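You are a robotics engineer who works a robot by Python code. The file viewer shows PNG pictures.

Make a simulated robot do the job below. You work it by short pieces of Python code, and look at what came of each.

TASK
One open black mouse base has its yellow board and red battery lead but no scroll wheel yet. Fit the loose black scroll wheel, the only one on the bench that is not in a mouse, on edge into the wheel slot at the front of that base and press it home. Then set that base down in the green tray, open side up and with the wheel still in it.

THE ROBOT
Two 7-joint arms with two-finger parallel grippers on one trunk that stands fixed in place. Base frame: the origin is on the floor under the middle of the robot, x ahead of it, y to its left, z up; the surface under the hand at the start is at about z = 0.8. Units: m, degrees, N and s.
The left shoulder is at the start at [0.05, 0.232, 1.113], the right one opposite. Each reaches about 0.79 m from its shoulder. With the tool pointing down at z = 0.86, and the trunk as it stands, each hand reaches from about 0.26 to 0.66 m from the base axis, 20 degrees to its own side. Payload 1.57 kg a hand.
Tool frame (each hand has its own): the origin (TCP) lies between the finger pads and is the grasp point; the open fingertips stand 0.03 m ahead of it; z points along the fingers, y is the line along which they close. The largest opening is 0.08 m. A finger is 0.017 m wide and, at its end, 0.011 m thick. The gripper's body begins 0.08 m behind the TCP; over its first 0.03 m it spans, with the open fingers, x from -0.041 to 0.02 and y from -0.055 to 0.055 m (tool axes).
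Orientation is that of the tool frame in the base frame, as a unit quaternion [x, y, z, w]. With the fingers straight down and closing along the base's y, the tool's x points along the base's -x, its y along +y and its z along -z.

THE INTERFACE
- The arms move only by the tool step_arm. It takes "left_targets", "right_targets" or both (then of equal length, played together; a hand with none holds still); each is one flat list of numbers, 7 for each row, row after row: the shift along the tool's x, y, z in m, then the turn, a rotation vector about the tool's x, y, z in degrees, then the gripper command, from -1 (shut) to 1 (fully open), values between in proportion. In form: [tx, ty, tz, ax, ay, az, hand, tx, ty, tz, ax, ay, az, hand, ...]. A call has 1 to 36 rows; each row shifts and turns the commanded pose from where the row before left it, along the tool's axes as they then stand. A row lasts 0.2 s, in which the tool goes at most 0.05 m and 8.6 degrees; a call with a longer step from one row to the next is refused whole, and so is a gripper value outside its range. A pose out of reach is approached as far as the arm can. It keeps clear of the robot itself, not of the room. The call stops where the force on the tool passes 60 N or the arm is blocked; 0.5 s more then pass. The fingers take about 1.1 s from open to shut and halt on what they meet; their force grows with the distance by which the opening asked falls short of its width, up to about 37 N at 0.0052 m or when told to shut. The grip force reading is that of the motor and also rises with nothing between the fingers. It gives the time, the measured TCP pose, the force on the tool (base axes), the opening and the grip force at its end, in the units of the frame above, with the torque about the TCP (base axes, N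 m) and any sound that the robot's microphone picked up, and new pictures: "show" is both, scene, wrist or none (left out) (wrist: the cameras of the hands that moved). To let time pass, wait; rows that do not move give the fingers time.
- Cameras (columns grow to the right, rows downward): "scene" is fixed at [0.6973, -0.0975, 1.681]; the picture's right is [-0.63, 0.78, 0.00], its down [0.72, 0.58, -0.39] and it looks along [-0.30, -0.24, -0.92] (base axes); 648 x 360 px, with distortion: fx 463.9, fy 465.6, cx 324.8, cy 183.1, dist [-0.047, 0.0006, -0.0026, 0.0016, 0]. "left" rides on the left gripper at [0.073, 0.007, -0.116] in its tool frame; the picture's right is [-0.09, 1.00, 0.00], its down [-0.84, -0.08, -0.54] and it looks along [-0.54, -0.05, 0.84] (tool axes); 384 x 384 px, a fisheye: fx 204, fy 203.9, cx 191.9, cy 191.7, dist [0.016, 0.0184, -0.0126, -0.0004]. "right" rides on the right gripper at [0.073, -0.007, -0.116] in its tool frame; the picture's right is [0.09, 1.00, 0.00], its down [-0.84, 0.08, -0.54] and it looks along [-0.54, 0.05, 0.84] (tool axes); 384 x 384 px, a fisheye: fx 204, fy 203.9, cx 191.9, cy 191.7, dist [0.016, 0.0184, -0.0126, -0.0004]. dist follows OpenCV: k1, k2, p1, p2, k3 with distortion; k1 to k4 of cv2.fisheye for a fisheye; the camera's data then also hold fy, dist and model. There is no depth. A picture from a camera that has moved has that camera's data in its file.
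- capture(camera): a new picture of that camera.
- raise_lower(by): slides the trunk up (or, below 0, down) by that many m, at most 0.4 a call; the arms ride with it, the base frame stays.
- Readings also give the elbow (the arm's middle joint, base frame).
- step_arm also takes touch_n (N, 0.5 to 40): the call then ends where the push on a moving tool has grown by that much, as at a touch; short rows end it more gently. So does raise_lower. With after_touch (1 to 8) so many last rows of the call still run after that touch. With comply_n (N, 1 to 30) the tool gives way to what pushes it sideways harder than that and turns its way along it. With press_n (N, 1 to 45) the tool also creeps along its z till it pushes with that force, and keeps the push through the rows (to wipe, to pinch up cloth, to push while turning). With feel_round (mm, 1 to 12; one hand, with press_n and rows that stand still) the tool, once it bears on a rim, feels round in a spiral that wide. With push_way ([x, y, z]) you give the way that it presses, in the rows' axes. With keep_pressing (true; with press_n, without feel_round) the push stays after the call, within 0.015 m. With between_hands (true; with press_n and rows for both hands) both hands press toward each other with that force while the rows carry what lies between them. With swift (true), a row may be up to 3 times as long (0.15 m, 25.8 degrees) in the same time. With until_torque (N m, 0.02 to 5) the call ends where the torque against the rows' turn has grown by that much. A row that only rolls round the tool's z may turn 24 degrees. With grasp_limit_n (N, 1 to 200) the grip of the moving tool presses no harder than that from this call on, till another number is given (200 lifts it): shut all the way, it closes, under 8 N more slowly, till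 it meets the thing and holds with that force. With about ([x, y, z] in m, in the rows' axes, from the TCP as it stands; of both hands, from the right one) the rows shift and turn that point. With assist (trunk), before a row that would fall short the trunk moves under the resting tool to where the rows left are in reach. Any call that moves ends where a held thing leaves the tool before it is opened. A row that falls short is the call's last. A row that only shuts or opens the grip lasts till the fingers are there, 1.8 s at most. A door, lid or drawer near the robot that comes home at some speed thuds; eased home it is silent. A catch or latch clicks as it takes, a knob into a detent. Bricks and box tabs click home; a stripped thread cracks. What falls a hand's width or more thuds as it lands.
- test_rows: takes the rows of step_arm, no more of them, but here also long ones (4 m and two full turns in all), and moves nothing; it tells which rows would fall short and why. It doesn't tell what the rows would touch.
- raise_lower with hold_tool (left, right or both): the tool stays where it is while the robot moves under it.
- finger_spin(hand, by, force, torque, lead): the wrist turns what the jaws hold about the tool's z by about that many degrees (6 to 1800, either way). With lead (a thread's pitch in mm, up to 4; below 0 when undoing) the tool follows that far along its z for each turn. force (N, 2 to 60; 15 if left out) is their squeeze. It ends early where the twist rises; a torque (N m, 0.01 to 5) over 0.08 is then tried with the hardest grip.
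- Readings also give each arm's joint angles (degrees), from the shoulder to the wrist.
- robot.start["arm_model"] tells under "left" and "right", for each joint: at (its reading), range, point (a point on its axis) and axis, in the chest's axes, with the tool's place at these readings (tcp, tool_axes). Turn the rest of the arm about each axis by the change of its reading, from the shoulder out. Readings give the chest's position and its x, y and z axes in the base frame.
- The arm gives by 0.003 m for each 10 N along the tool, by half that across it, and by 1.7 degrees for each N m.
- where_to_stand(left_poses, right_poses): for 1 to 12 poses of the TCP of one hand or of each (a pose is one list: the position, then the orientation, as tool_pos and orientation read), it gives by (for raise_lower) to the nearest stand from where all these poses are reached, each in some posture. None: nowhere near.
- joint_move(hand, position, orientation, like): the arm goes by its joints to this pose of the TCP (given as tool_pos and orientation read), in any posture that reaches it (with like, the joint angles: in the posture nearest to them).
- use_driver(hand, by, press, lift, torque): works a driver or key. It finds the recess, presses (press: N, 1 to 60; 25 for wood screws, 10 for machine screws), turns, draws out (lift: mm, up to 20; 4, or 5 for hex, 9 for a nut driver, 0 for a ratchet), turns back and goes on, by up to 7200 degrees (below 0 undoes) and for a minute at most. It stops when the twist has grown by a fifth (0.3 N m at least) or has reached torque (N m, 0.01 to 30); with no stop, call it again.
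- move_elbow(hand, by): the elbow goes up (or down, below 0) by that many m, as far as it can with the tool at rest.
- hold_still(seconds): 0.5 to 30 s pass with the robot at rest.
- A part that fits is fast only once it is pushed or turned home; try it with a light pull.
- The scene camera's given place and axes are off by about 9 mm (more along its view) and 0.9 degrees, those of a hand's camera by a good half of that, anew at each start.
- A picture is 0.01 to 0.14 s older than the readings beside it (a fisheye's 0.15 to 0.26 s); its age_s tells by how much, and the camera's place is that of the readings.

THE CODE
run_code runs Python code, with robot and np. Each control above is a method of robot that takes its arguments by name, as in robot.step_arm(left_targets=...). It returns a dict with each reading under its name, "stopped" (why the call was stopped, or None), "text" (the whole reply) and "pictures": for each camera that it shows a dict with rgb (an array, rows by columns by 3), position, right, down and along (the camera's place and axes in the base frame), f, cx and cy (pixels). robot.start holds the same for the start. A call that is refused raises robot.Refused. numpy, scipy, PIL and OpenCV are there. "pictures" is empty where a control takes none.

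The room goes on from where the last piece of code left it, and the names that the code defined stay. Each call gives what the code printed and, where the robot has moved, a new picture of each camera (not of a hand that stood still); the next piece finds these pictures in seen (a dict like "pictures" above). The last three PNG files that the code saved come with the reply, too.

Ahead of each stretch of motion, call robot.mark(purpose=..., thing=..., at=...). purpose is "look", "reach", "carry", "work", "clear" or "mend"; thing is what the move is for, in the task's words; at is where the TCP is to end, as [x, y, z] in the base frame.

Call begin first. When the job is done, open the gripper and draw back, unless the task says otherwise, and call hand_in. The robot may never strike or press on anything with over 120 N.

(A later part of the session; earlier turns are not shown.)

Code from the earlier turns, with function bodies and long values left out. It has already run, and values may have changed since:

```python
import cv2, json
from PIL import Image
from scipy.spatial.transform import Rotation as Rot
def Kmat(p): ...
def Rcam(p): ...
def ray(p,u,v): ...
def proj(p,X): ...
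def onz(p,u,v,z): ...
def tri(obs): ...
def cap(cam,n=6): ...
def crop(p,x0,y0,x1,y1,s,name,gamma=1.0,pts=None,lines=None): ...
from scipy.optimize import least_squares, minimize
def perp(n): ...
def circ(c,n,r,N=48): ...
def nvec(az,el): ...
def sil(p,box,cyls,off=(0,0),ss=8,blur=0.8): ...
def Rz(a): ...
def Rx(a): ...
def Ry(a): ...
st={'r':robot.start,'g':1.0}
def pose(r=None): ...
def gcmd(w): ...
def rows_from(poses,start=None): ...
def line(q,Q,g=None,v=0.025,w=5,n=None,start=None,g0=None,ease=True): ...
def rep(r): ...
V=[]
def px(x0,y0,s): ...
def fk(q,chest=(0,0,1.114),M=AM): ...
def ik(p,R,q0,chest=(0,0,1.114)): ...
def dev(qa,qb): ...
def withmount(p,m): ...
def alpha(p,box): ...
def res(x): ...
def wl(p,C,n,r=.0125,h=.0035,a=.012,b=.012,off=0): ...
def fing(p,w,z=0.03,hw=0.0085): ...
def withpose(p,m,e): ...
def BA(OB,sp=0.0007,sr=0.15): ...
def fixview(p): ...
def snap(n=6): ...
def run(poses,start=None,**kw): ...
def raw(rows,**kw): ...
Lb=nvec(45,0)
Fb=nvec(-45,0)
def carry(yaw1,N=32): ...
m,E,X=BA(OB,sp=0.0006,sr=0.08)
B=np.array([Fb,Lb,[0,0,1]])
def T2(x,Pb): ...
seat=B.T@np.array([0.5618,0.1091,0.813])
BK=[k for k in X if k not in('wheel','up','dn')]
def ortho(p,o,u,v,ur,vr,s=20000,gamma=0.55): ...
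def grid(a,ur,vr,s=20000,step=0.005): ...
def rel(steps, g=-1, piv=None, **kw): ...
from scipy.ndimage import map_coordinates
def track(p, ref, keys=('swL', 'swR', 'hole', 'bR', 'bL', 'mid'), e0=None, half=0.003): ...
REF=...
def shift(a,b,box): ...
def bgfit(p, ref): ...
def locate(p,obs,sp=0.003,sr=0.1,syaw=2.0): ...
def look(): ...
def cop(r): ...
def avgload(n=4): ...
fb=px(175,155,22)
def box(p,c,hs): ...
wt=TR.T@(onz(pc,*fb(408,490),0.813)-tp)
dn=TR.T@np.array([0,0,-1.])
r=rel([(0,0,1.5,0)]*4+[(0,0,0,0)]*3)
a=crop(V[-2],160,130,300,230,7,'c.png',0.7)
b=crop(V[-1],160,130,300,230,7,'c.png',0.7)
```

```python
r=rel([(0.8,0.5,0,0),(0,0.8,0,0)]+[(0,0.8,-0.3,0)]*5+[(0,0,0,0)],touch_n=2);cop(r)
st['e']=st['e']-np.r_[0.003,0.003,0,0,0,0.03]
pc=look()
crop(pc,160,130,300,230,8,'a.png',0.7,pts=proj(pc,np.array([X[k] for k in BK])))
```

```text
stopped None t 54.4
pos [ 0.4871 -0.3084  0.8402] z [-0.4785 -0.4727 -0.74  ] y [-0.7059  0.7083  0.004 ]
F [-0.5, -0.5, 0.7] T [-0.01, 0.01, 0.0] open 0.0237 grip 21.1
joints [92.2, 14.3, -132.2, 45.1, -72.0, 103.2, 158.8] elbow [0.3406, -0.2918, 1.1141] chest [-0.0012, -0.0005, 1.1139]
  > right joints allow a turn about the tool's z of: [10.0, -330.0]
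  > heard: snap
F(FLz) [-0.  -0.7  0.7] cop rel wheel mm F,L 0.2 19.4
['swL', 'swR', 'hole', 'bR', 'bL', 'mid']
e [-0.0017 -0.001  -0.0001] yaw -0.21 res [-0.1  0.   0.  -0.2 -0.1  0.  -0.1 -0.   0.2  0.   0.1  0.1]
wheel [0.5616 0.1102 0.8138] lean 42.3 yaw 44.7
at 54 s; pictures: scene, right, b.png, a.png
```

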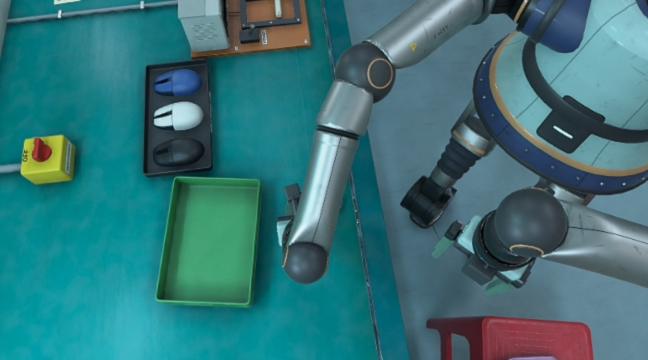

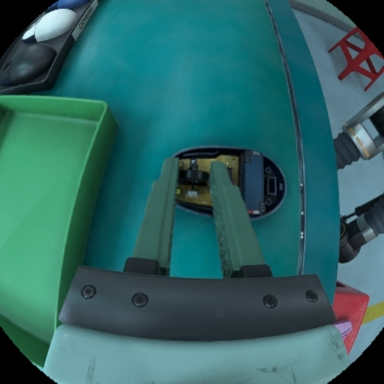

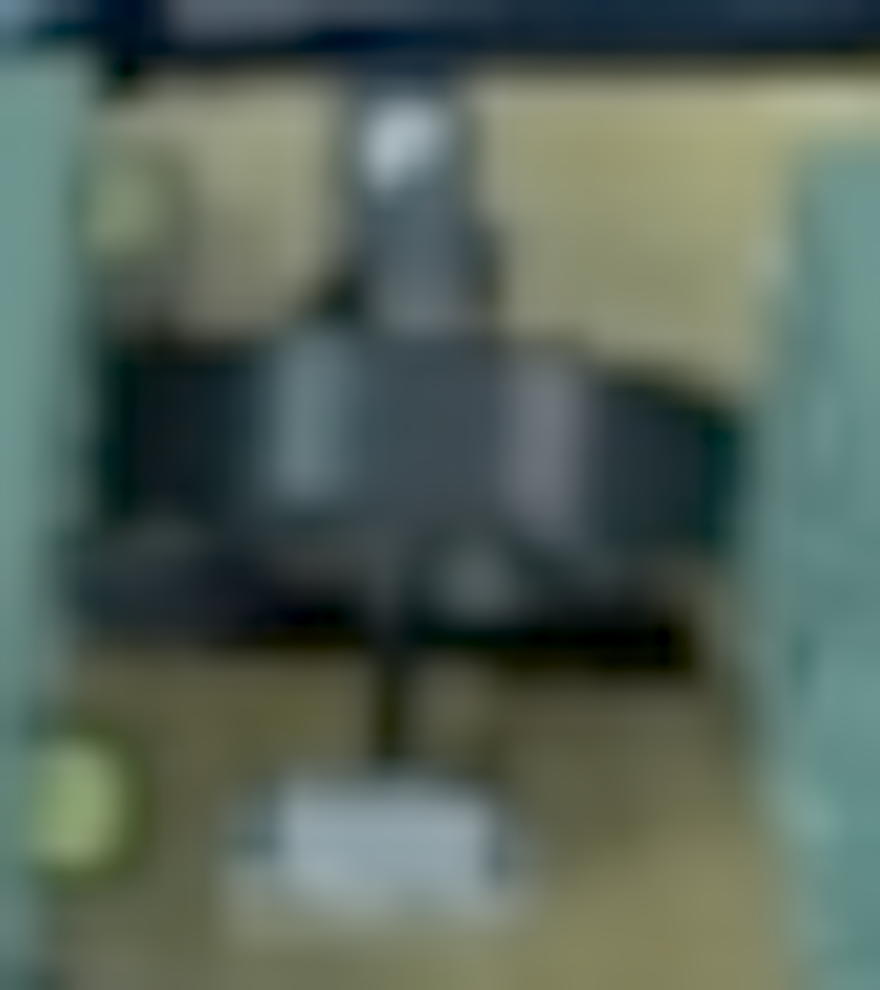

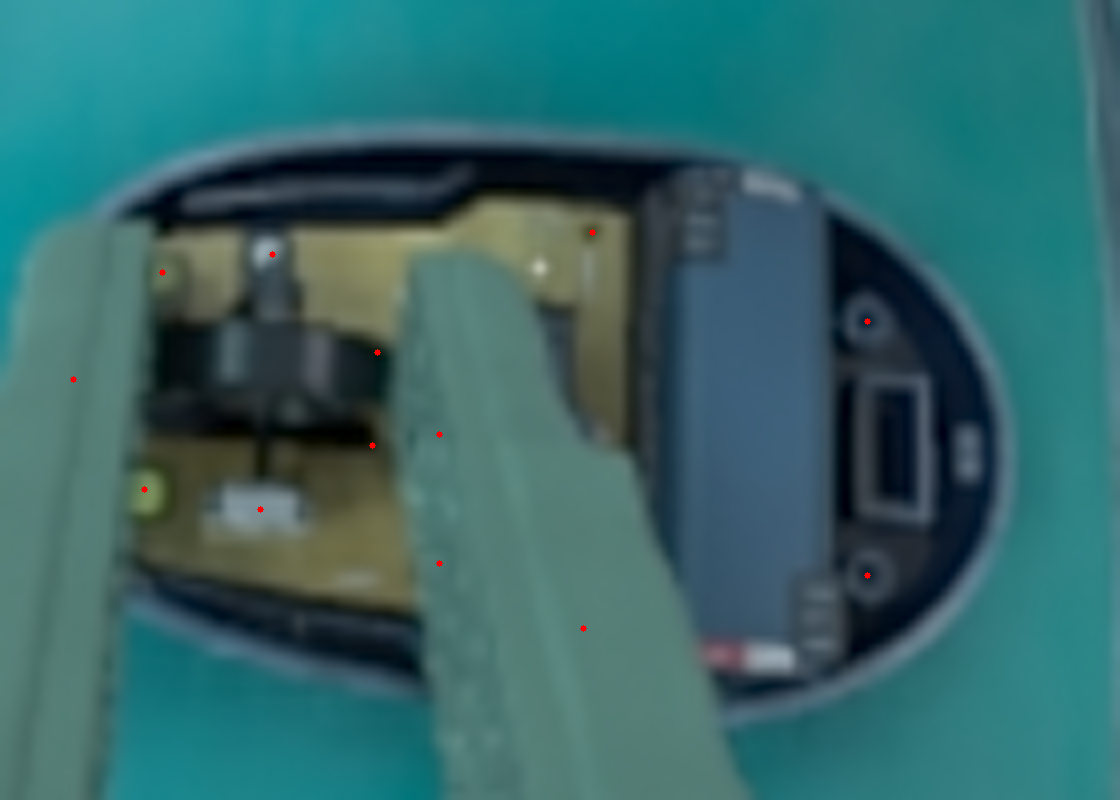

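```python
VS=V[-1];la=cap('left',6)
r=rel([(0,0,-1.0,0)]*3+[(0,0,0,0)]*2);cop(r)
pa=look();Image.open('b.png').save('a.png')
r=rel([(0,0,1.8,0)]*5+[(0,0,0,0)]*2)
print(r['right_contact_force'])
st['e']=st['e']-np.r_[0,0,0.005,0,0,0]
pc=look();lb=cap('left',6)
a=crop(VS,80,90,320,230,4,'c.png',0.7);b=crop(V[-1],80,90,320,230,4,'c.png',0.7)
Image.fromarray(np.vstack([a,b])).save('c.png')
for bx_ in [(186,188,201,200),(262,162,284,210),(92,92,122,125)]: print(shift(VS,V[-1],bx_))
```

```text
stopped None t 55.5
pos [ 0.4872 -0.3084  0.8383] z [-0.4783 -0.4768 -0.7375] y [-0.7072  0.707   0.0016]
F [-0.8, -0.6, 7.7] T [0.0, -0.03, 0.0] open 0.0237 grip 21.6
joints [92.0, 14.1, -132.2, 44.6, -72.1, 103.2, 158.6] elbow [0.34, -0.2867, 1.1078] chest [-0.0016, -0.0003, 1.1139]
  > right joints allow a turn about the tool's z of: [10.0, -330.0]
F(FLz) [-0.1 -1.   7.7] cop rel wheel mm F,L 3.3 20.4
['swL', 'swR', 'hole', 'bR', 'bL', 'mid']
e [-0.0023 -0.0008 -0.0002] yaw 0.02 res [-0.2 -0.1  0.1 -0.   0.2  0.4 -0.1 -0.1  0.2 -0.1 -0.1 -0. ]
wheel [0.5616 0.1101 0.8128] lean 42.4 yaw 45.0
stopped None t 57.0
pos [ 0.4878 -0.3076  0.8463] z [-0.48   -0.4736 -0.7384] y [-0.7062  0.708   0.005 ]
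F [0.0, -0.6, -0.2] T [0.01, -0.01, 0.02] open 0.0237 grip 21.0
joints [92.8, 14.3, -132.0, 45.2, -71.9, 103.8, 158.7] elbow [0.3407, -0.2902, 1.1122] chest [-0.0011, -0.0005, 1.1139]
  > right joints allow a turn about the tool's z of: [10.0, -330.0]
[0.0, -0.6, -0.2]
['swL', 'swR', 'hole', 'bR', 'bL', 'mid']
e [-0.0017 -0.0005 -0.0011] yaw 0.12 res [-0.4 -0.1  0.1  0.4  0.5  0.   0.2 -0.1 -0.4 -0.3  0.1  0. ]
wheel [0.5613 0.1113 0.819 ] lean 42.4 yaw 45.0
[ 0.9071 -1.1865]
[-2.7144  0.6423]
[2.4438 2.0333]
at 57 s; pictures: scene, right, a.png, b.png, c.png
```

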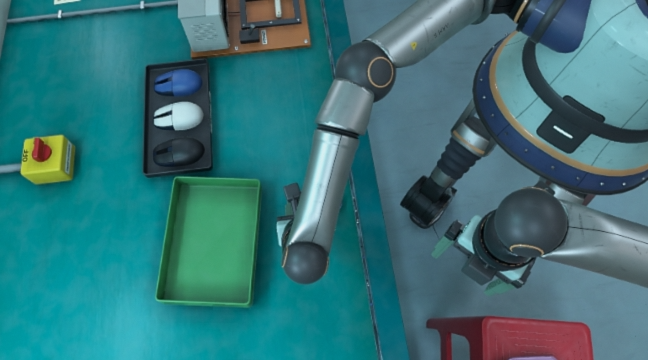

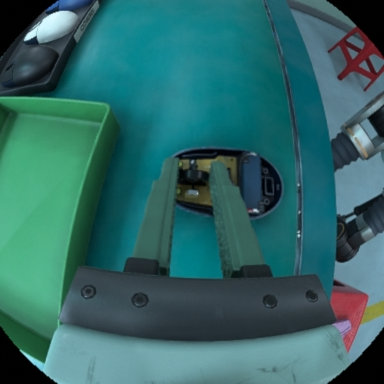

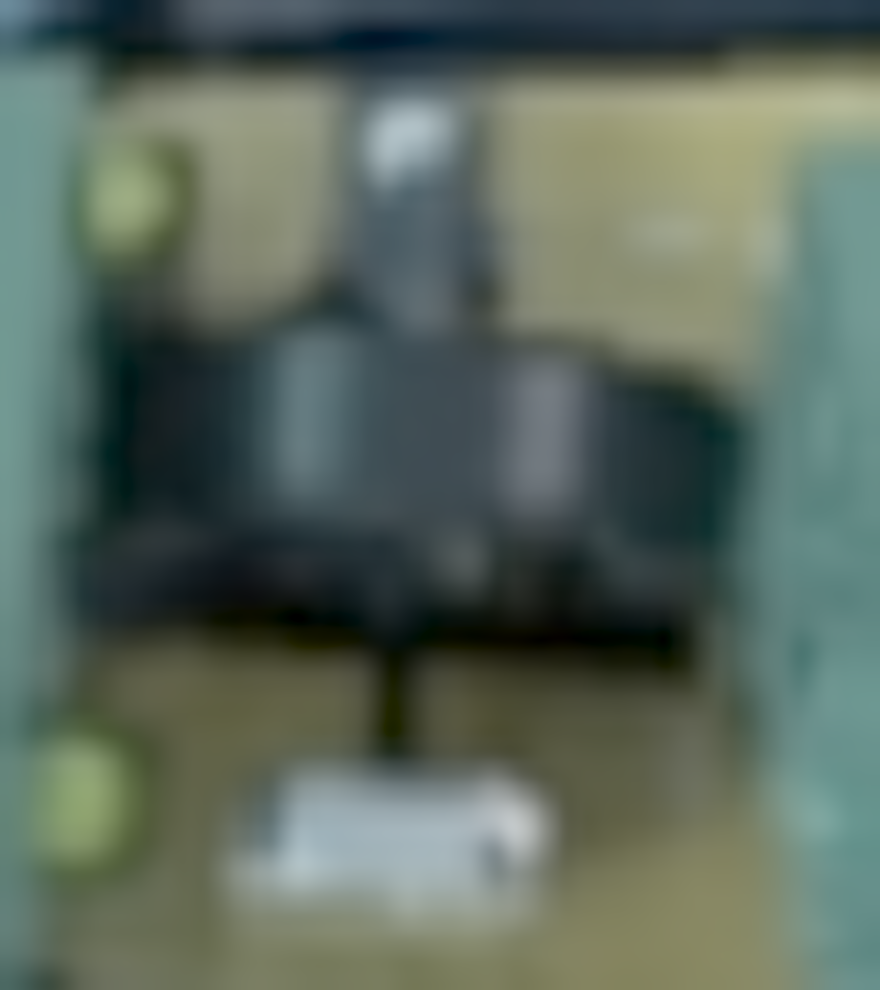

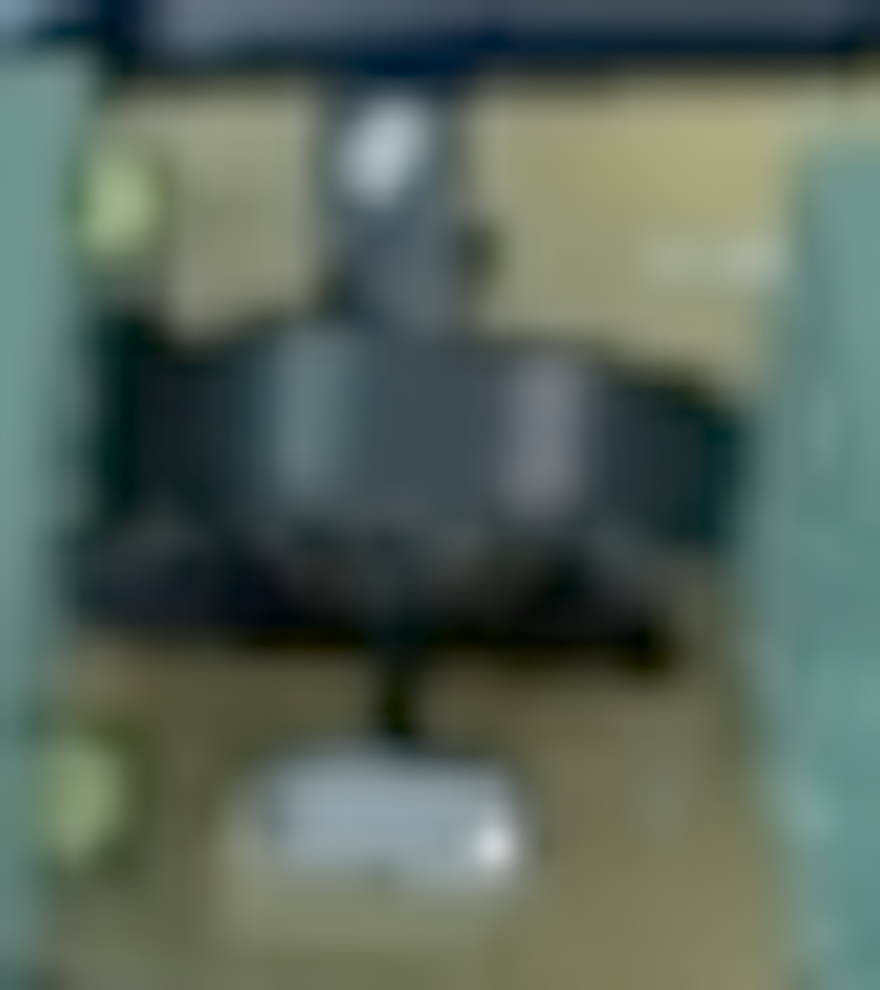

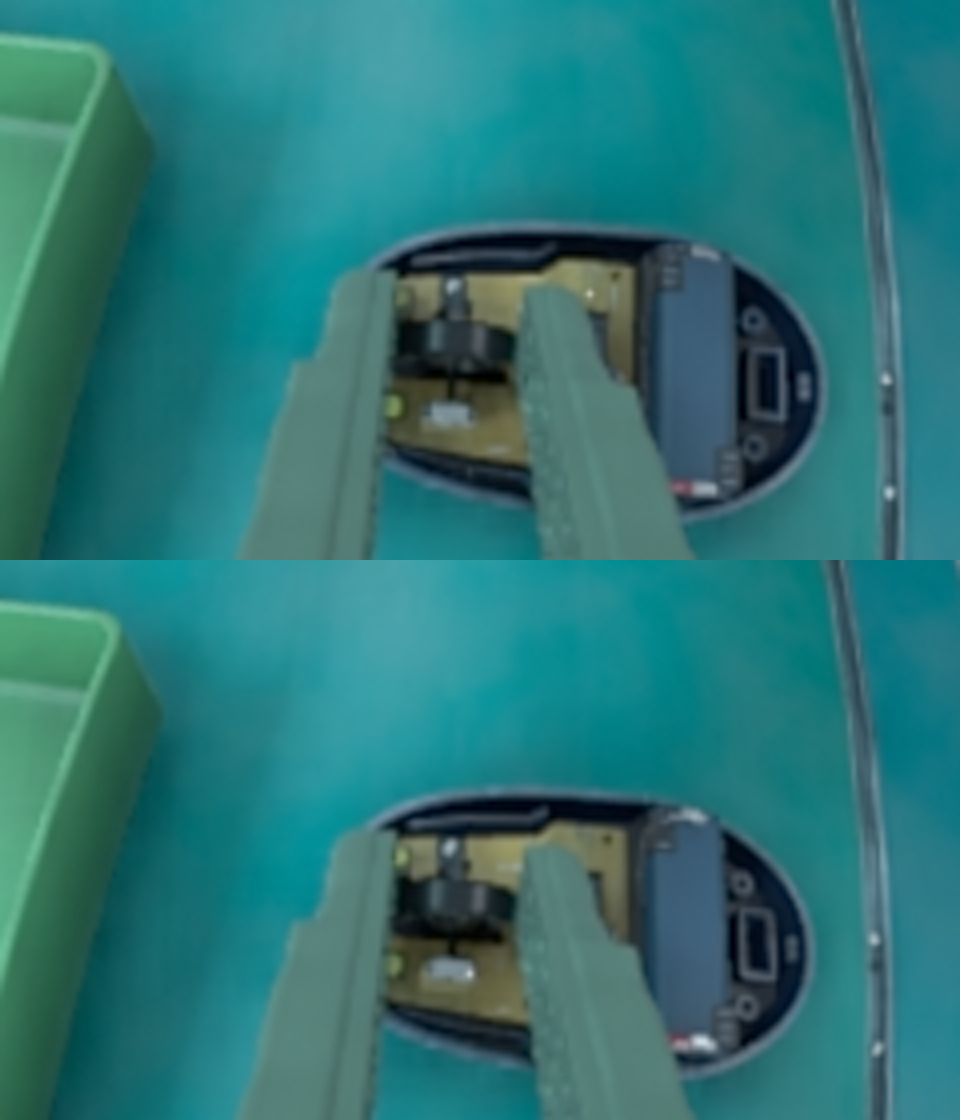

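```python
def dense(p,ref,x0=None):
    # 6-DoF pose of the base in the tool frame by matching patches at known 3D places
    pts=[]
    def patch(c,hf,hl,s=0.0006):
        a,b=np.meshgrid(np.arange(-hf,hf+1e-9,s),np.arange(-hl,hl+1e-9,s));pts.append(c+a.reshape(-1,1)*Fb+b.reshape(-1,1)*Lb)
    patch(X['enc'],.006,.003);patch(X['swL']-0.001*Fb,.002,.003);patch(X['swR']-0.001*Fb,.002,.003);patch(X['mid']-0.001*Lb,.004,.002)
    patch(X['bR'],.004,.004);patch(X['bL'],.004,.004);patch(X['hole'],.004,.005);patch((X['bR']+X['bL'])/2-0.004*Fb,.009,.009);patch(X['slotL']+.001*Lb+.002*Fb,.003,.0015)
    patch(B.T@[.558,.090,.805],.012,.004);patch(B.T@[.558,.133,.805],.008,.004);patch(B.T@[.511,.1345,.8155],.005,.002);patch(B.T@[.509,.086,.8155],.004,.002)
    def samp(im,q): return np.stack([map_coordinates(im[...,c],[q[:,1],q[:,0]],order=1) for c in range(3)],1)
    A=cv2.GaussianBlur(np.sqrt(ref['f32']),(0,0),0.8);Bm=cv2.GaussianBlur(np.sqrt(p['f32']),(0,0),0.8)
    nz=lambda v:((v-v.mean(0))/np.linalg.norm(v-v.mean(0))).ravel()
    T=[nz(samp(A,proj(ref,P))) for P in pts];c=B.T@[.5618,.1102,.8138]
    def f(x):
        R=Rot.from_rotvec(B.T@np.radians(x[3:])).as_matrix()
        return np.concatenate([nz(samp(Bm,proj(ref,(P-c)@R.T+c+B.T@x[:3]/1e3)))-t for P,t in zip(pts,T)])
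    s=least_squares(lambda y:f(y-10),np.ones(6)*10+(0 if x0 is None else x0),diff_step=0.005);print('base vs hand: dF,dL,dz mm; roll(F),pitch(L),yaw',(s.x-10).round(2),round(s.cost,2));return s.x-10
RS=track(VS,REF,e0=np.r_[-0.0017,-0.001,0,0,0,0])
dense(V[-2],RS);dense(V[-1],RS,np.r_[0,0,-2,3,-3,0])
q=proj(la,seat)[0].astype(int)
a=crop(la,q[0]-18,q[1]-45,q[0]+30,q[1]+20,11,'a.png',0.55);b=crop(lb,q[0]-18,q[1]-45,q[0]+30,q[1]+20,11,'a.png',0.55);Image.fromarray(np.hstack([a,b])).save('a.png')
```

```text
['swL', 'swR', 'hole', 'bR', 'bL', 'mid']
e [-0.0017 -0.0011 -0.0002] yaw -0.18 res [ 0.   0.1 -0.  -0.2  0.   0.1 -0.1 -0.   0.2  0.  -0.  -0. ]
base vs hand: dF,dL,dz mm; roll(F),pitch(L),yaw [-0.14 -0.14  0.58  0.52  0.33 -0.32] 0.53
base vs hand: dF,dL,dz mm; roll(F),pitch(L),yaw [-0.12 -0.7  -1.67  3.11 -2.59  0.52] 0.84
at 57 s; pictures: a.png
```

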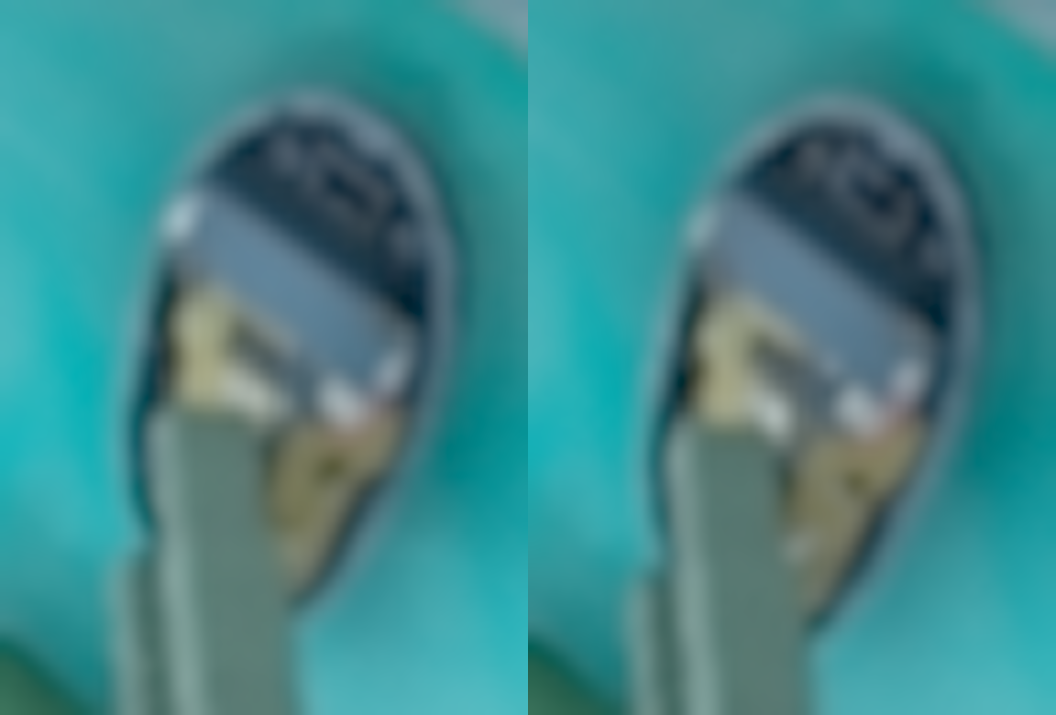

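```python
r=rel([(0,0,-1.9,0)]*3+[(0,0,0,0)])
st['e']=np.r_[-0.0017,-0.001,0,0,0,0]
pc=look();x=dense(V[-1],RS)
```

```text
stopped None t 57.9
pos [ 0.4889 -0.3079  0.8385] z [-0.4771 -0.4751 -0.7393] y [-0.7081  0.7061  0.0032]
F [0.3, -0.1, 0.1] T [-0.02, 0.01, 0.03] open 0.0237 grip 21.1
joints [92.0, 13.9, -132.1, 44.4, -72.1, 103.4, 158.5] elbow [0.3419, -0.2862, 1.1089] chest [-0.0011, -0.0005, 1.1139]
  > right joints allow a turn about the tool's z of: [10.0, -330.0]
['swL', 'swR', 'hole', 'bR', 'bL', 'mid']
e [-0.003  -0.0007  0.0009] yaw -0.04 res [-0.1 -0.1  0.   0.3  0.2  0.1  0.2 -0.2  0.   0.1 -0.2 -0.2]
wheel [0.5615 0.1107 0.8144] lean 42.4 yaw 45.0
base vs hand: dF,dL,dz mm; roll(F),pitch(L),yaw [-0.   -0.61 -0.34  1.45 -0.5   0.07] 0.41
at 58 s; pictures: scene, right, b.png
```

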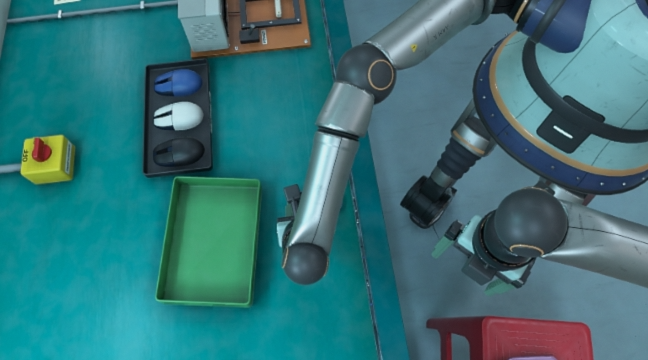

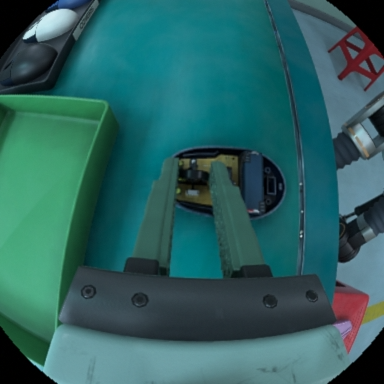

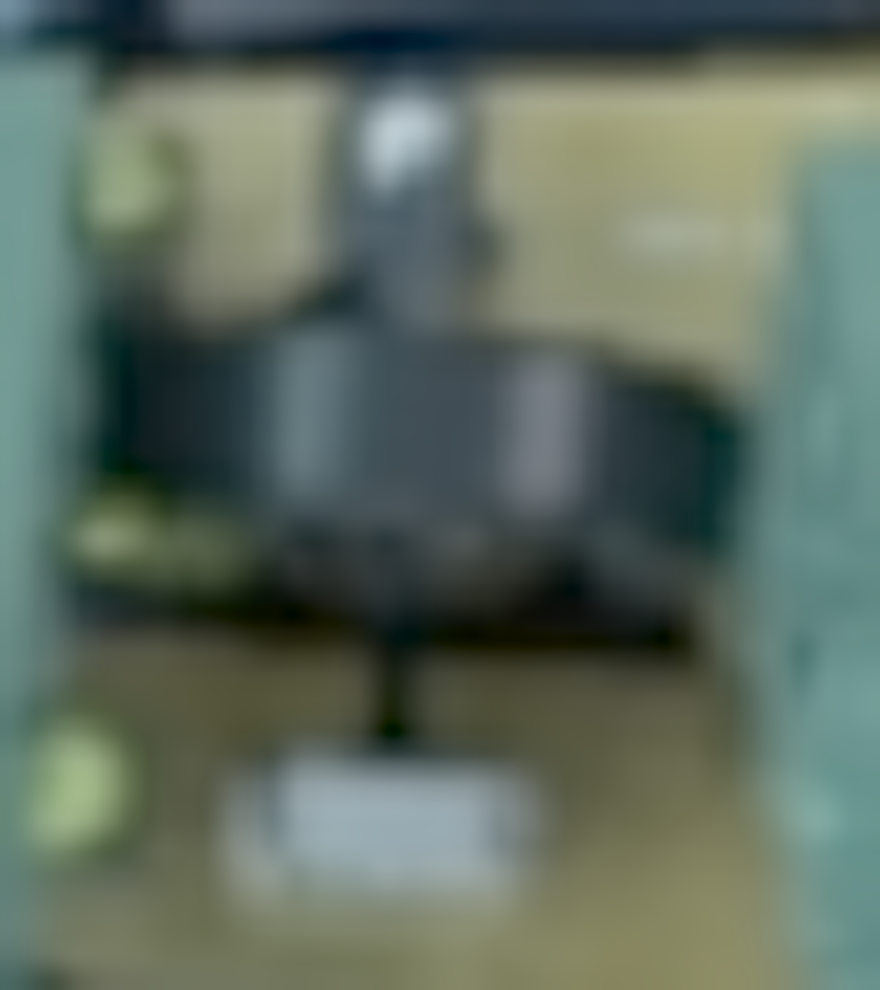

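```python
V0=V[-1]
r=rel([(0,-1.0,-0.25,0)]*3+[(0,0,0,0)]*2)
st['e']=np.r_[-0.001,0.0,0,0,0,0]
pc=look();x=dense(V[-1],RS)
for bx_ in [(186,188,201,200),(262,162,284,210),(92,92,122,125)]: print(shift(V0,V[-1],bx_))
```

```text
stopped None t 59.0
pos [ 0.4857 -0.3091  0.84  ] z [-0.4756 -0.4742 -0.7409] y [-0.7078  0.7064  0.0022]
F [1.1, 0.7, 2.2] T [0.01, -0.04, -0.02] open 0.0237 grip 20.9
joints [92.4, 14.7, -132.1, 45.9, -72.1, 102.9, 159.1] elbow [0.3383, -0.2952, 1.1114] chest [-0.0012, -0.0004, 1.1139]
  > right joints allow a turn about the tool's z of: [10.0, -330.0]
['swL', 'swR', 'hole', 'bR', 'bL']
e [-0.0008 -0.0009 -0.0011] yaw 0.62 res [-0.   0.   0.  -0.2  0.   0.3 -0.  -0.1  0.  -0.1]
wheel [0.5617 0.1093 0.8133] lean 42.2 yaw 45.6
base vs hand: dF,dL,dz mm; roll(F),pitch(L),yaw [-0.1   1.15  1.15  0.68 -0.26 -0.63] 0.8
[-0.4333  2.4425]
[1.0495 2.1461]
[-1.7815  1.4446]
at 59 s; pictures: scene, b.png
```

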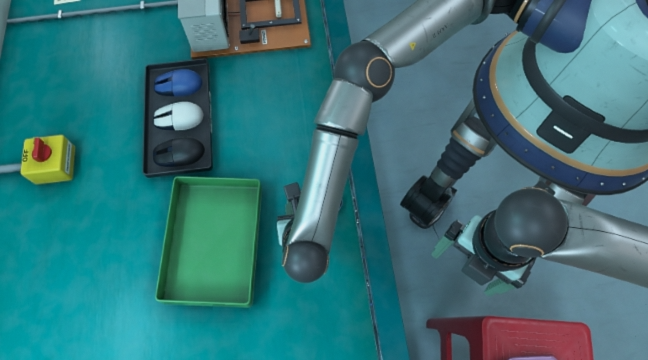

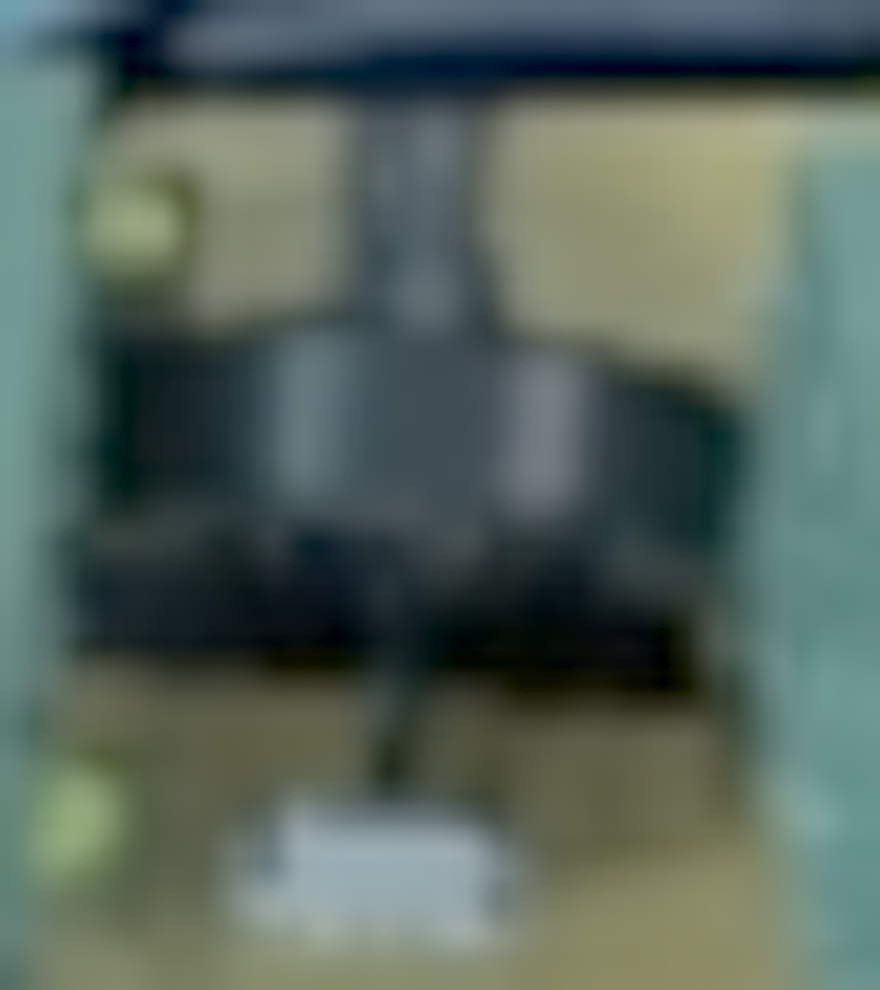

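```python
V1=V[-1]
g=gcmd(0.029)
r=rel([(0,0,1.0,0),(0,0,0,0,g),(0,0,0,0,g)])
pc=look();x=dense(V[-1],RS)
print('enc',shift(V1,V[-1],(186,191,201,200)),'wheel',shift(V1,V[-1],(185,165,205,180)))
print('vs snap: enc',shift(VS,V[-1],(186,189,201,200)),'wheel',shift(VS,V[-1],(185,168,205,180)))
```

```text
stopped None t 59.7
pos [ 0.4843 -0.3104  0.8394] z [-0.4785 -0.4727 -0.74  ] y [-0.7059  0.7083  0.004 ]
F [-0.6, -0.4, 0.4] T [-0.01, -0.01, -0.02] open 0.0285 grip 0.1
joints [92.5, 15.0, -132.2, 46.2, -72.2, 102.9, 159.1] elbow [0.3403, -0.2931, 1.1134] chest [-0.0011, -0.0005, 1.1138]
  > right joints allow a turn about the tool's z of: [10.0, -330.0]
['swL', 'hole', 'bR', 'bL', 'mid']
e [-0.0023  0.0005 -0.0009] yaw 3.15 res [-0.2 -0.2 -0.   0.2 -0.  -0.1  0.1 -0.1  0.1  0.2]
wheel [0.5605 0.1077 0.8124] lean 42.3 yaw 48.1
base vs hand: dF,dL,dz mm; roll(F),pitch(L),yaw [ 0.93  2.53  0.84  0.05 -0.13 -3.06] 1.26
enc [-2.1375  1.4012] wheel [-1.2692  0.7589]
vs snap: enc [-2.3072  2.71  ] wheel [-1.2124  0.5966]
at 60 s; pictures: scene, right, b.png
```

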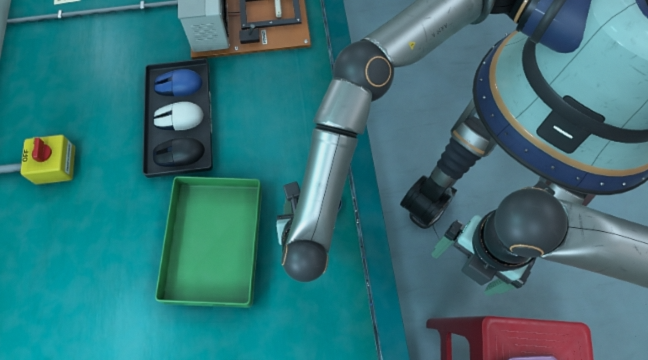

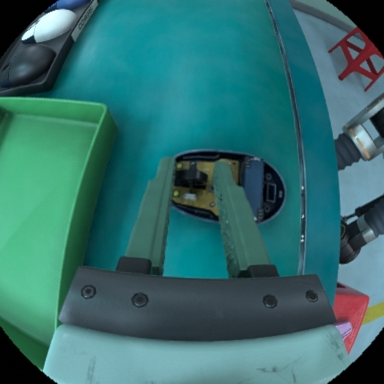

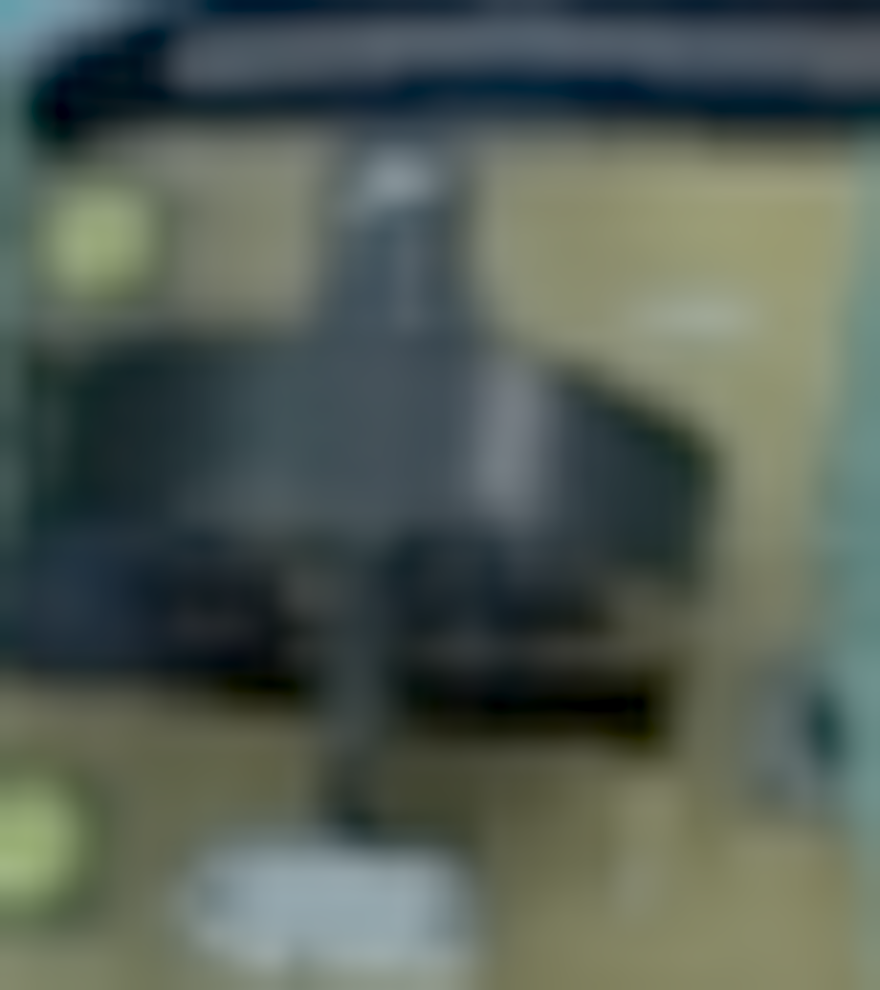

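```python
def relw(steps,g=-1,piv=None,**kw):
    # steps: (dF,dL,dz mm, lean deg, yaw deg, g) in the base's present axes
    piv=wt if piv is None else piv
    S=pose();w=S[0]+S[1]@piv;R=S[1];P=[];Y=Rz(-np.degrees(st['e'][5]))
    for s_ in steps:
        w=w+Y@B.T@np.array(s_[:3])/1e3;R=Rz(s_[4])@Rot.from_rotvec(-Y@Fb*np.radians(s_[3])).as_matrix()@R;P.append((w-R@piv,R,s_[5] if len(s_)>5 else g))
    return run(P,start=S,**kw)
robot.mark(purpose='work',thing='scroll wheel, press it home again',at=[0.487,-0.309,0.840])
r=relw([(0,0,0.9,0,0),(1.1,0.7,0,0,-3),(0,0,0,0,0)],g=gcmd(0.029))
pc=look();x=dense(V[-1],RS);Image.open('b.png').save('a.png')
r=relw([(0,0,0,0,0),(0,0,0,0,0)],grasp_limit_n=9)
pc=look();x=dense(V[-1],RS)
```

```text
stopped None t 60.6
pos [ 0.487  -0.3101  0.8404] z [-0.4985 -0.4493 -0.7414] y [-0.6726  0.74    0.0037]
F [0.4, 0.0, 0.3] T [0.0, 0.0, 0.04] open 0.0285 grip 0.1
joints [91.7, 14.4, -131.8, 42.8, -71.1, 104.2, 159.3] elbow [0.3423, -0.2896, 1.1084] chest [-0.0012, -0.0005, 1.1139]
  > right joints allow a turn about the tool's z of: [10.0, -330.0]
['swL', 'hole', 'bR', 'bL', 'mid']
e [-0.0031  0.0005  0.0004] yaw 3.27 res [-0.5 -0.   0.1  0.2  0.  -0.   0.2 -0.3  0.2  0.1]
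wheel [0.5615 0.1089 0.8152] lean 42.2 yaw 45.5
base vs hand: dF,dL,dz mm; roll(F),pitch(L),yaw [ 0.13  1.53 -1.24  0.45 -0.13 -0.48] 0.95
stopped None t 61.5
pos [ 0.4869 -0.3099  0.8404] z [-0.4985 -0.4493 -0.7414] y [-0.6726  0.74    0.0037]
F [0.5, -0.3, 0.0] T [-0.01, 0.02, 0.02] open 0.024 grip 9.9
joints [91.7, 14.3, -131.7, 42.8, -71.1, 104.3, 159.3] elbow [0.3423, -0.2896, 1.1084] chest [-0.0011, -0.0005, 1.1139]
  > right joints allow a turn about the tool's z of: [10.0, -330.0]
['swL', 'swR', 'hole', 'bR', 'bL', 'mid']
e [-0.0031  0.0001 -0.    ] yaw 2.84 res [-0.2  0.  -0.1 -0.3 -0.1  0.4 -0.1 -0.1  0.3 -0.2  0.1  0.1]
wheel [0.5615 0.1088 0.8148] lean 42.2 yaw 45.1
base vs hand: dF,dL,dz mm; roll(F),pitch(L),yaw [-0.01  1.34 -1.55  0.21  0.24 -0.21] 0.91
at 62 s; pictures: scene, right, a.png, b.png
```

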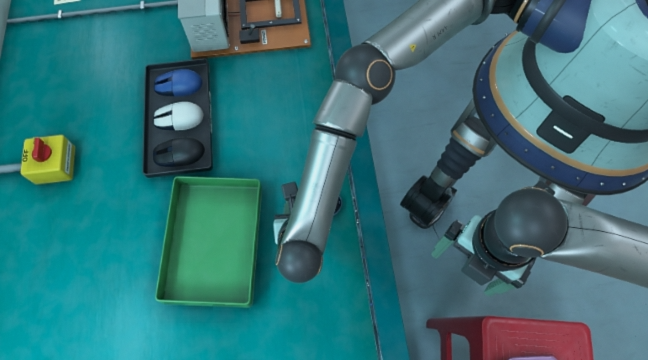

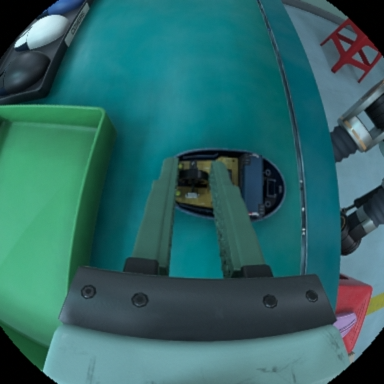

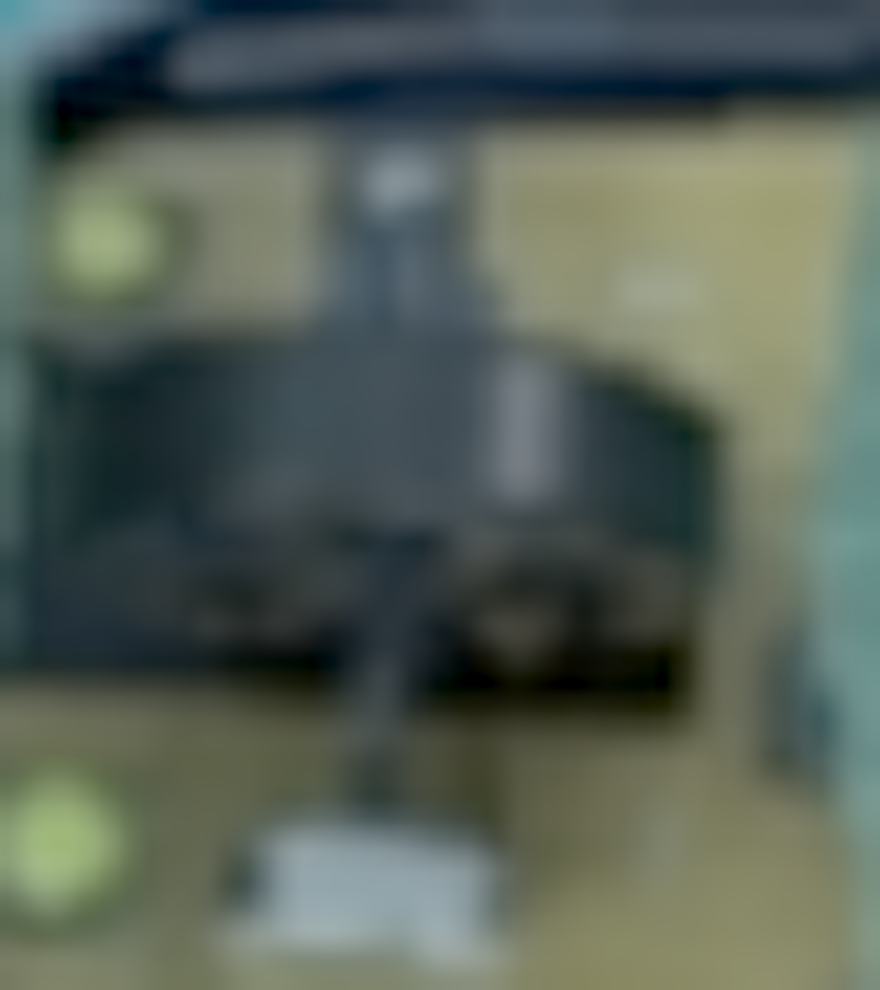

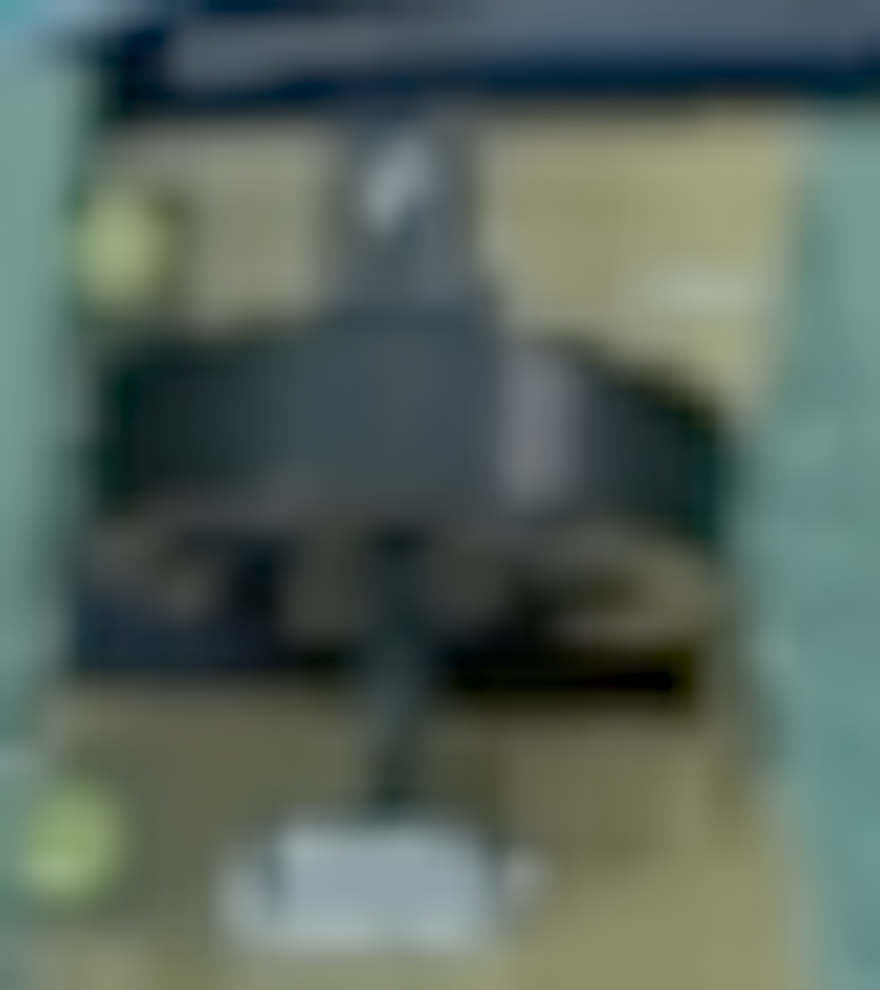

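```python
V2=V[-1]
r=relw([(0,0.3,0.7,0.7,0)]+[(0,0.8,0.1,0.2,0)]*4+[(0,0,0,0,0)])
st['e']=st['e']-np.r_[0.0005,0.0005,0,0,0,0]
pc=look();x=dense(V[-1],RS)
```

```text
stopped None t 62.8
pos [ 0.4904 -0.3093  0.8404] z [-0.5141 -0.4658 -0.7202] y [-0.6704  0.742  -0.0014]
F [0.2, 0.1, -0.4] T [0.0, -0.01, 0.03] open 0.024 grip 9.4
joints [89.8, 11.5, -132.3, 37.4, -71.5, 106.2, 157.2] elbow [0.3429, -0.2789, 1.098] chest [-0.001, -0.0004, 1.1139]
  > right joints allow a turn about the tool's z of: [10.0, -330.0]
['swL', 'swR', 'hole', 'bR', 'bL', 'mid']
e [-0.0036  0.0011  0.0001] yaw 2.2 res [ 0.1  0.2  0.1 -0.3  0.1  0.3 -0.3 -0.1  0.3  0.1 -0.2 -0.2]
wheel [0.5618 0.1112 0.8158] lean 43.9 yaw 44.4
base vs hand: dF,dL,dz mm; roll(F),pitch(L),yaw [-0.12 -1.08 -2.35  1.89  0.77  0.47] 0.42
at 63 s; pictures: scene, right, b.png
```

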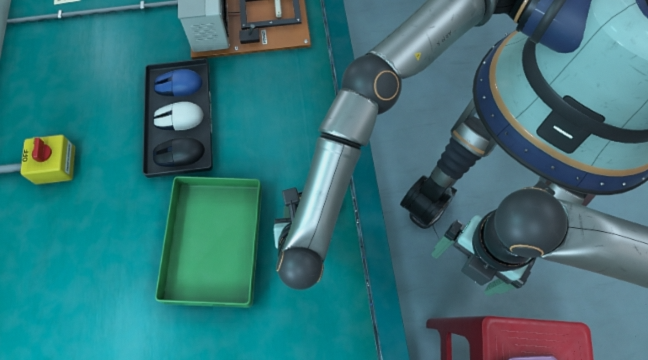

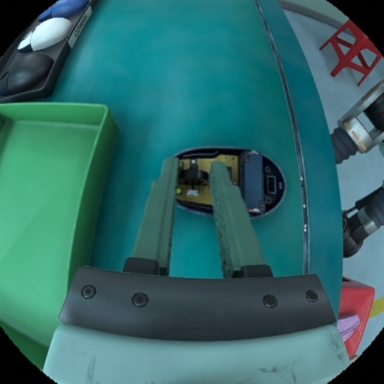

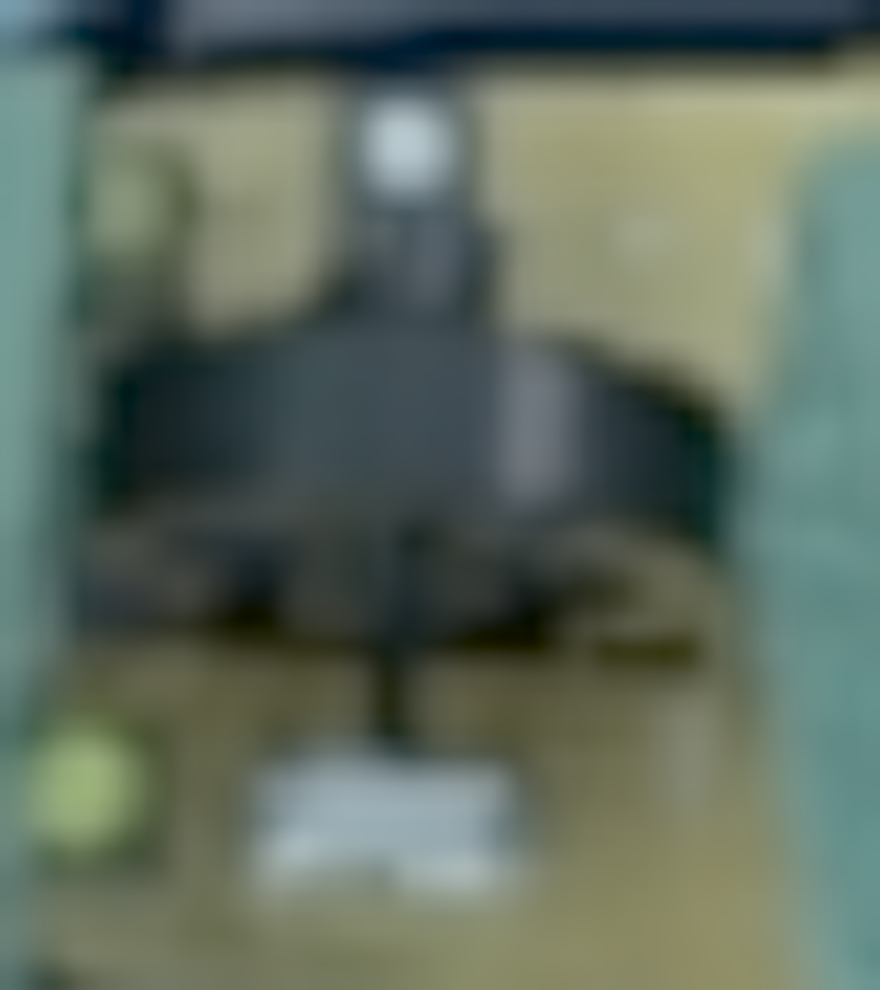

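```python
V3=V[-1];R3=pc
tp,TR=pc['tool'];wt1=wt.copy();wt=TR.T@(onz(pc,*fb(410,480),0.8138)-tp);print(wt,B@(tp+TR@wt))
r=relw([(0,-0.2,-1.0,0,0)]*3+[(0,0,0,0,0)]*2,grasp_limit_n=24);cop(r)
pc=look();x=dense(V[-1],R3)
```

```text
[-0.0069  0.0002  0.0302] [0.5616 0.1103 0.8138]
stopped None t 64.0
pos [ 0.4893 -0.3088  0.8407] z [-0.5119 -0.4671 -0.7209] y [-0.6711  0.7413 -0.0038]
F [-0.4, 1.2, 4.8] T [0.02, -0.02, 0.07] open 0.0237 grip 20.8
joints [89.9, 11.8, -132.2, 37.9, -71.6, 106.0, 157.4] elbow [0.3434, -0.2805, 1.1011] chest [-0.0013, -0.0003, 1.1139]
  > right joints allow a turn about the tool's z of: [10.0, -330.0]
F(FLz) [-1.1  0.6  4.8] cop rel wheel mm F,L 7.2 18.7
['swL', 'swR', 'hole', 'bR', 'mid']
e [-0.0036 -0.0001 -0.0009] yaw 2.38 res [ 0.1  0.3  0.2 -0.3  0.1  0.2 -0.1 -0.1 -0.2 -0.1]
wheel [0.5616 0.1097 0.8132] lean 43.8 yaw 44.5
base vs hand: dF,dL,dz mm; roll(F),pitch(L),yaw [ 0.    0.44  0.76  0.59  0.16 -0.41] 0.49
at 64 s; pictures: scene, b.png
```

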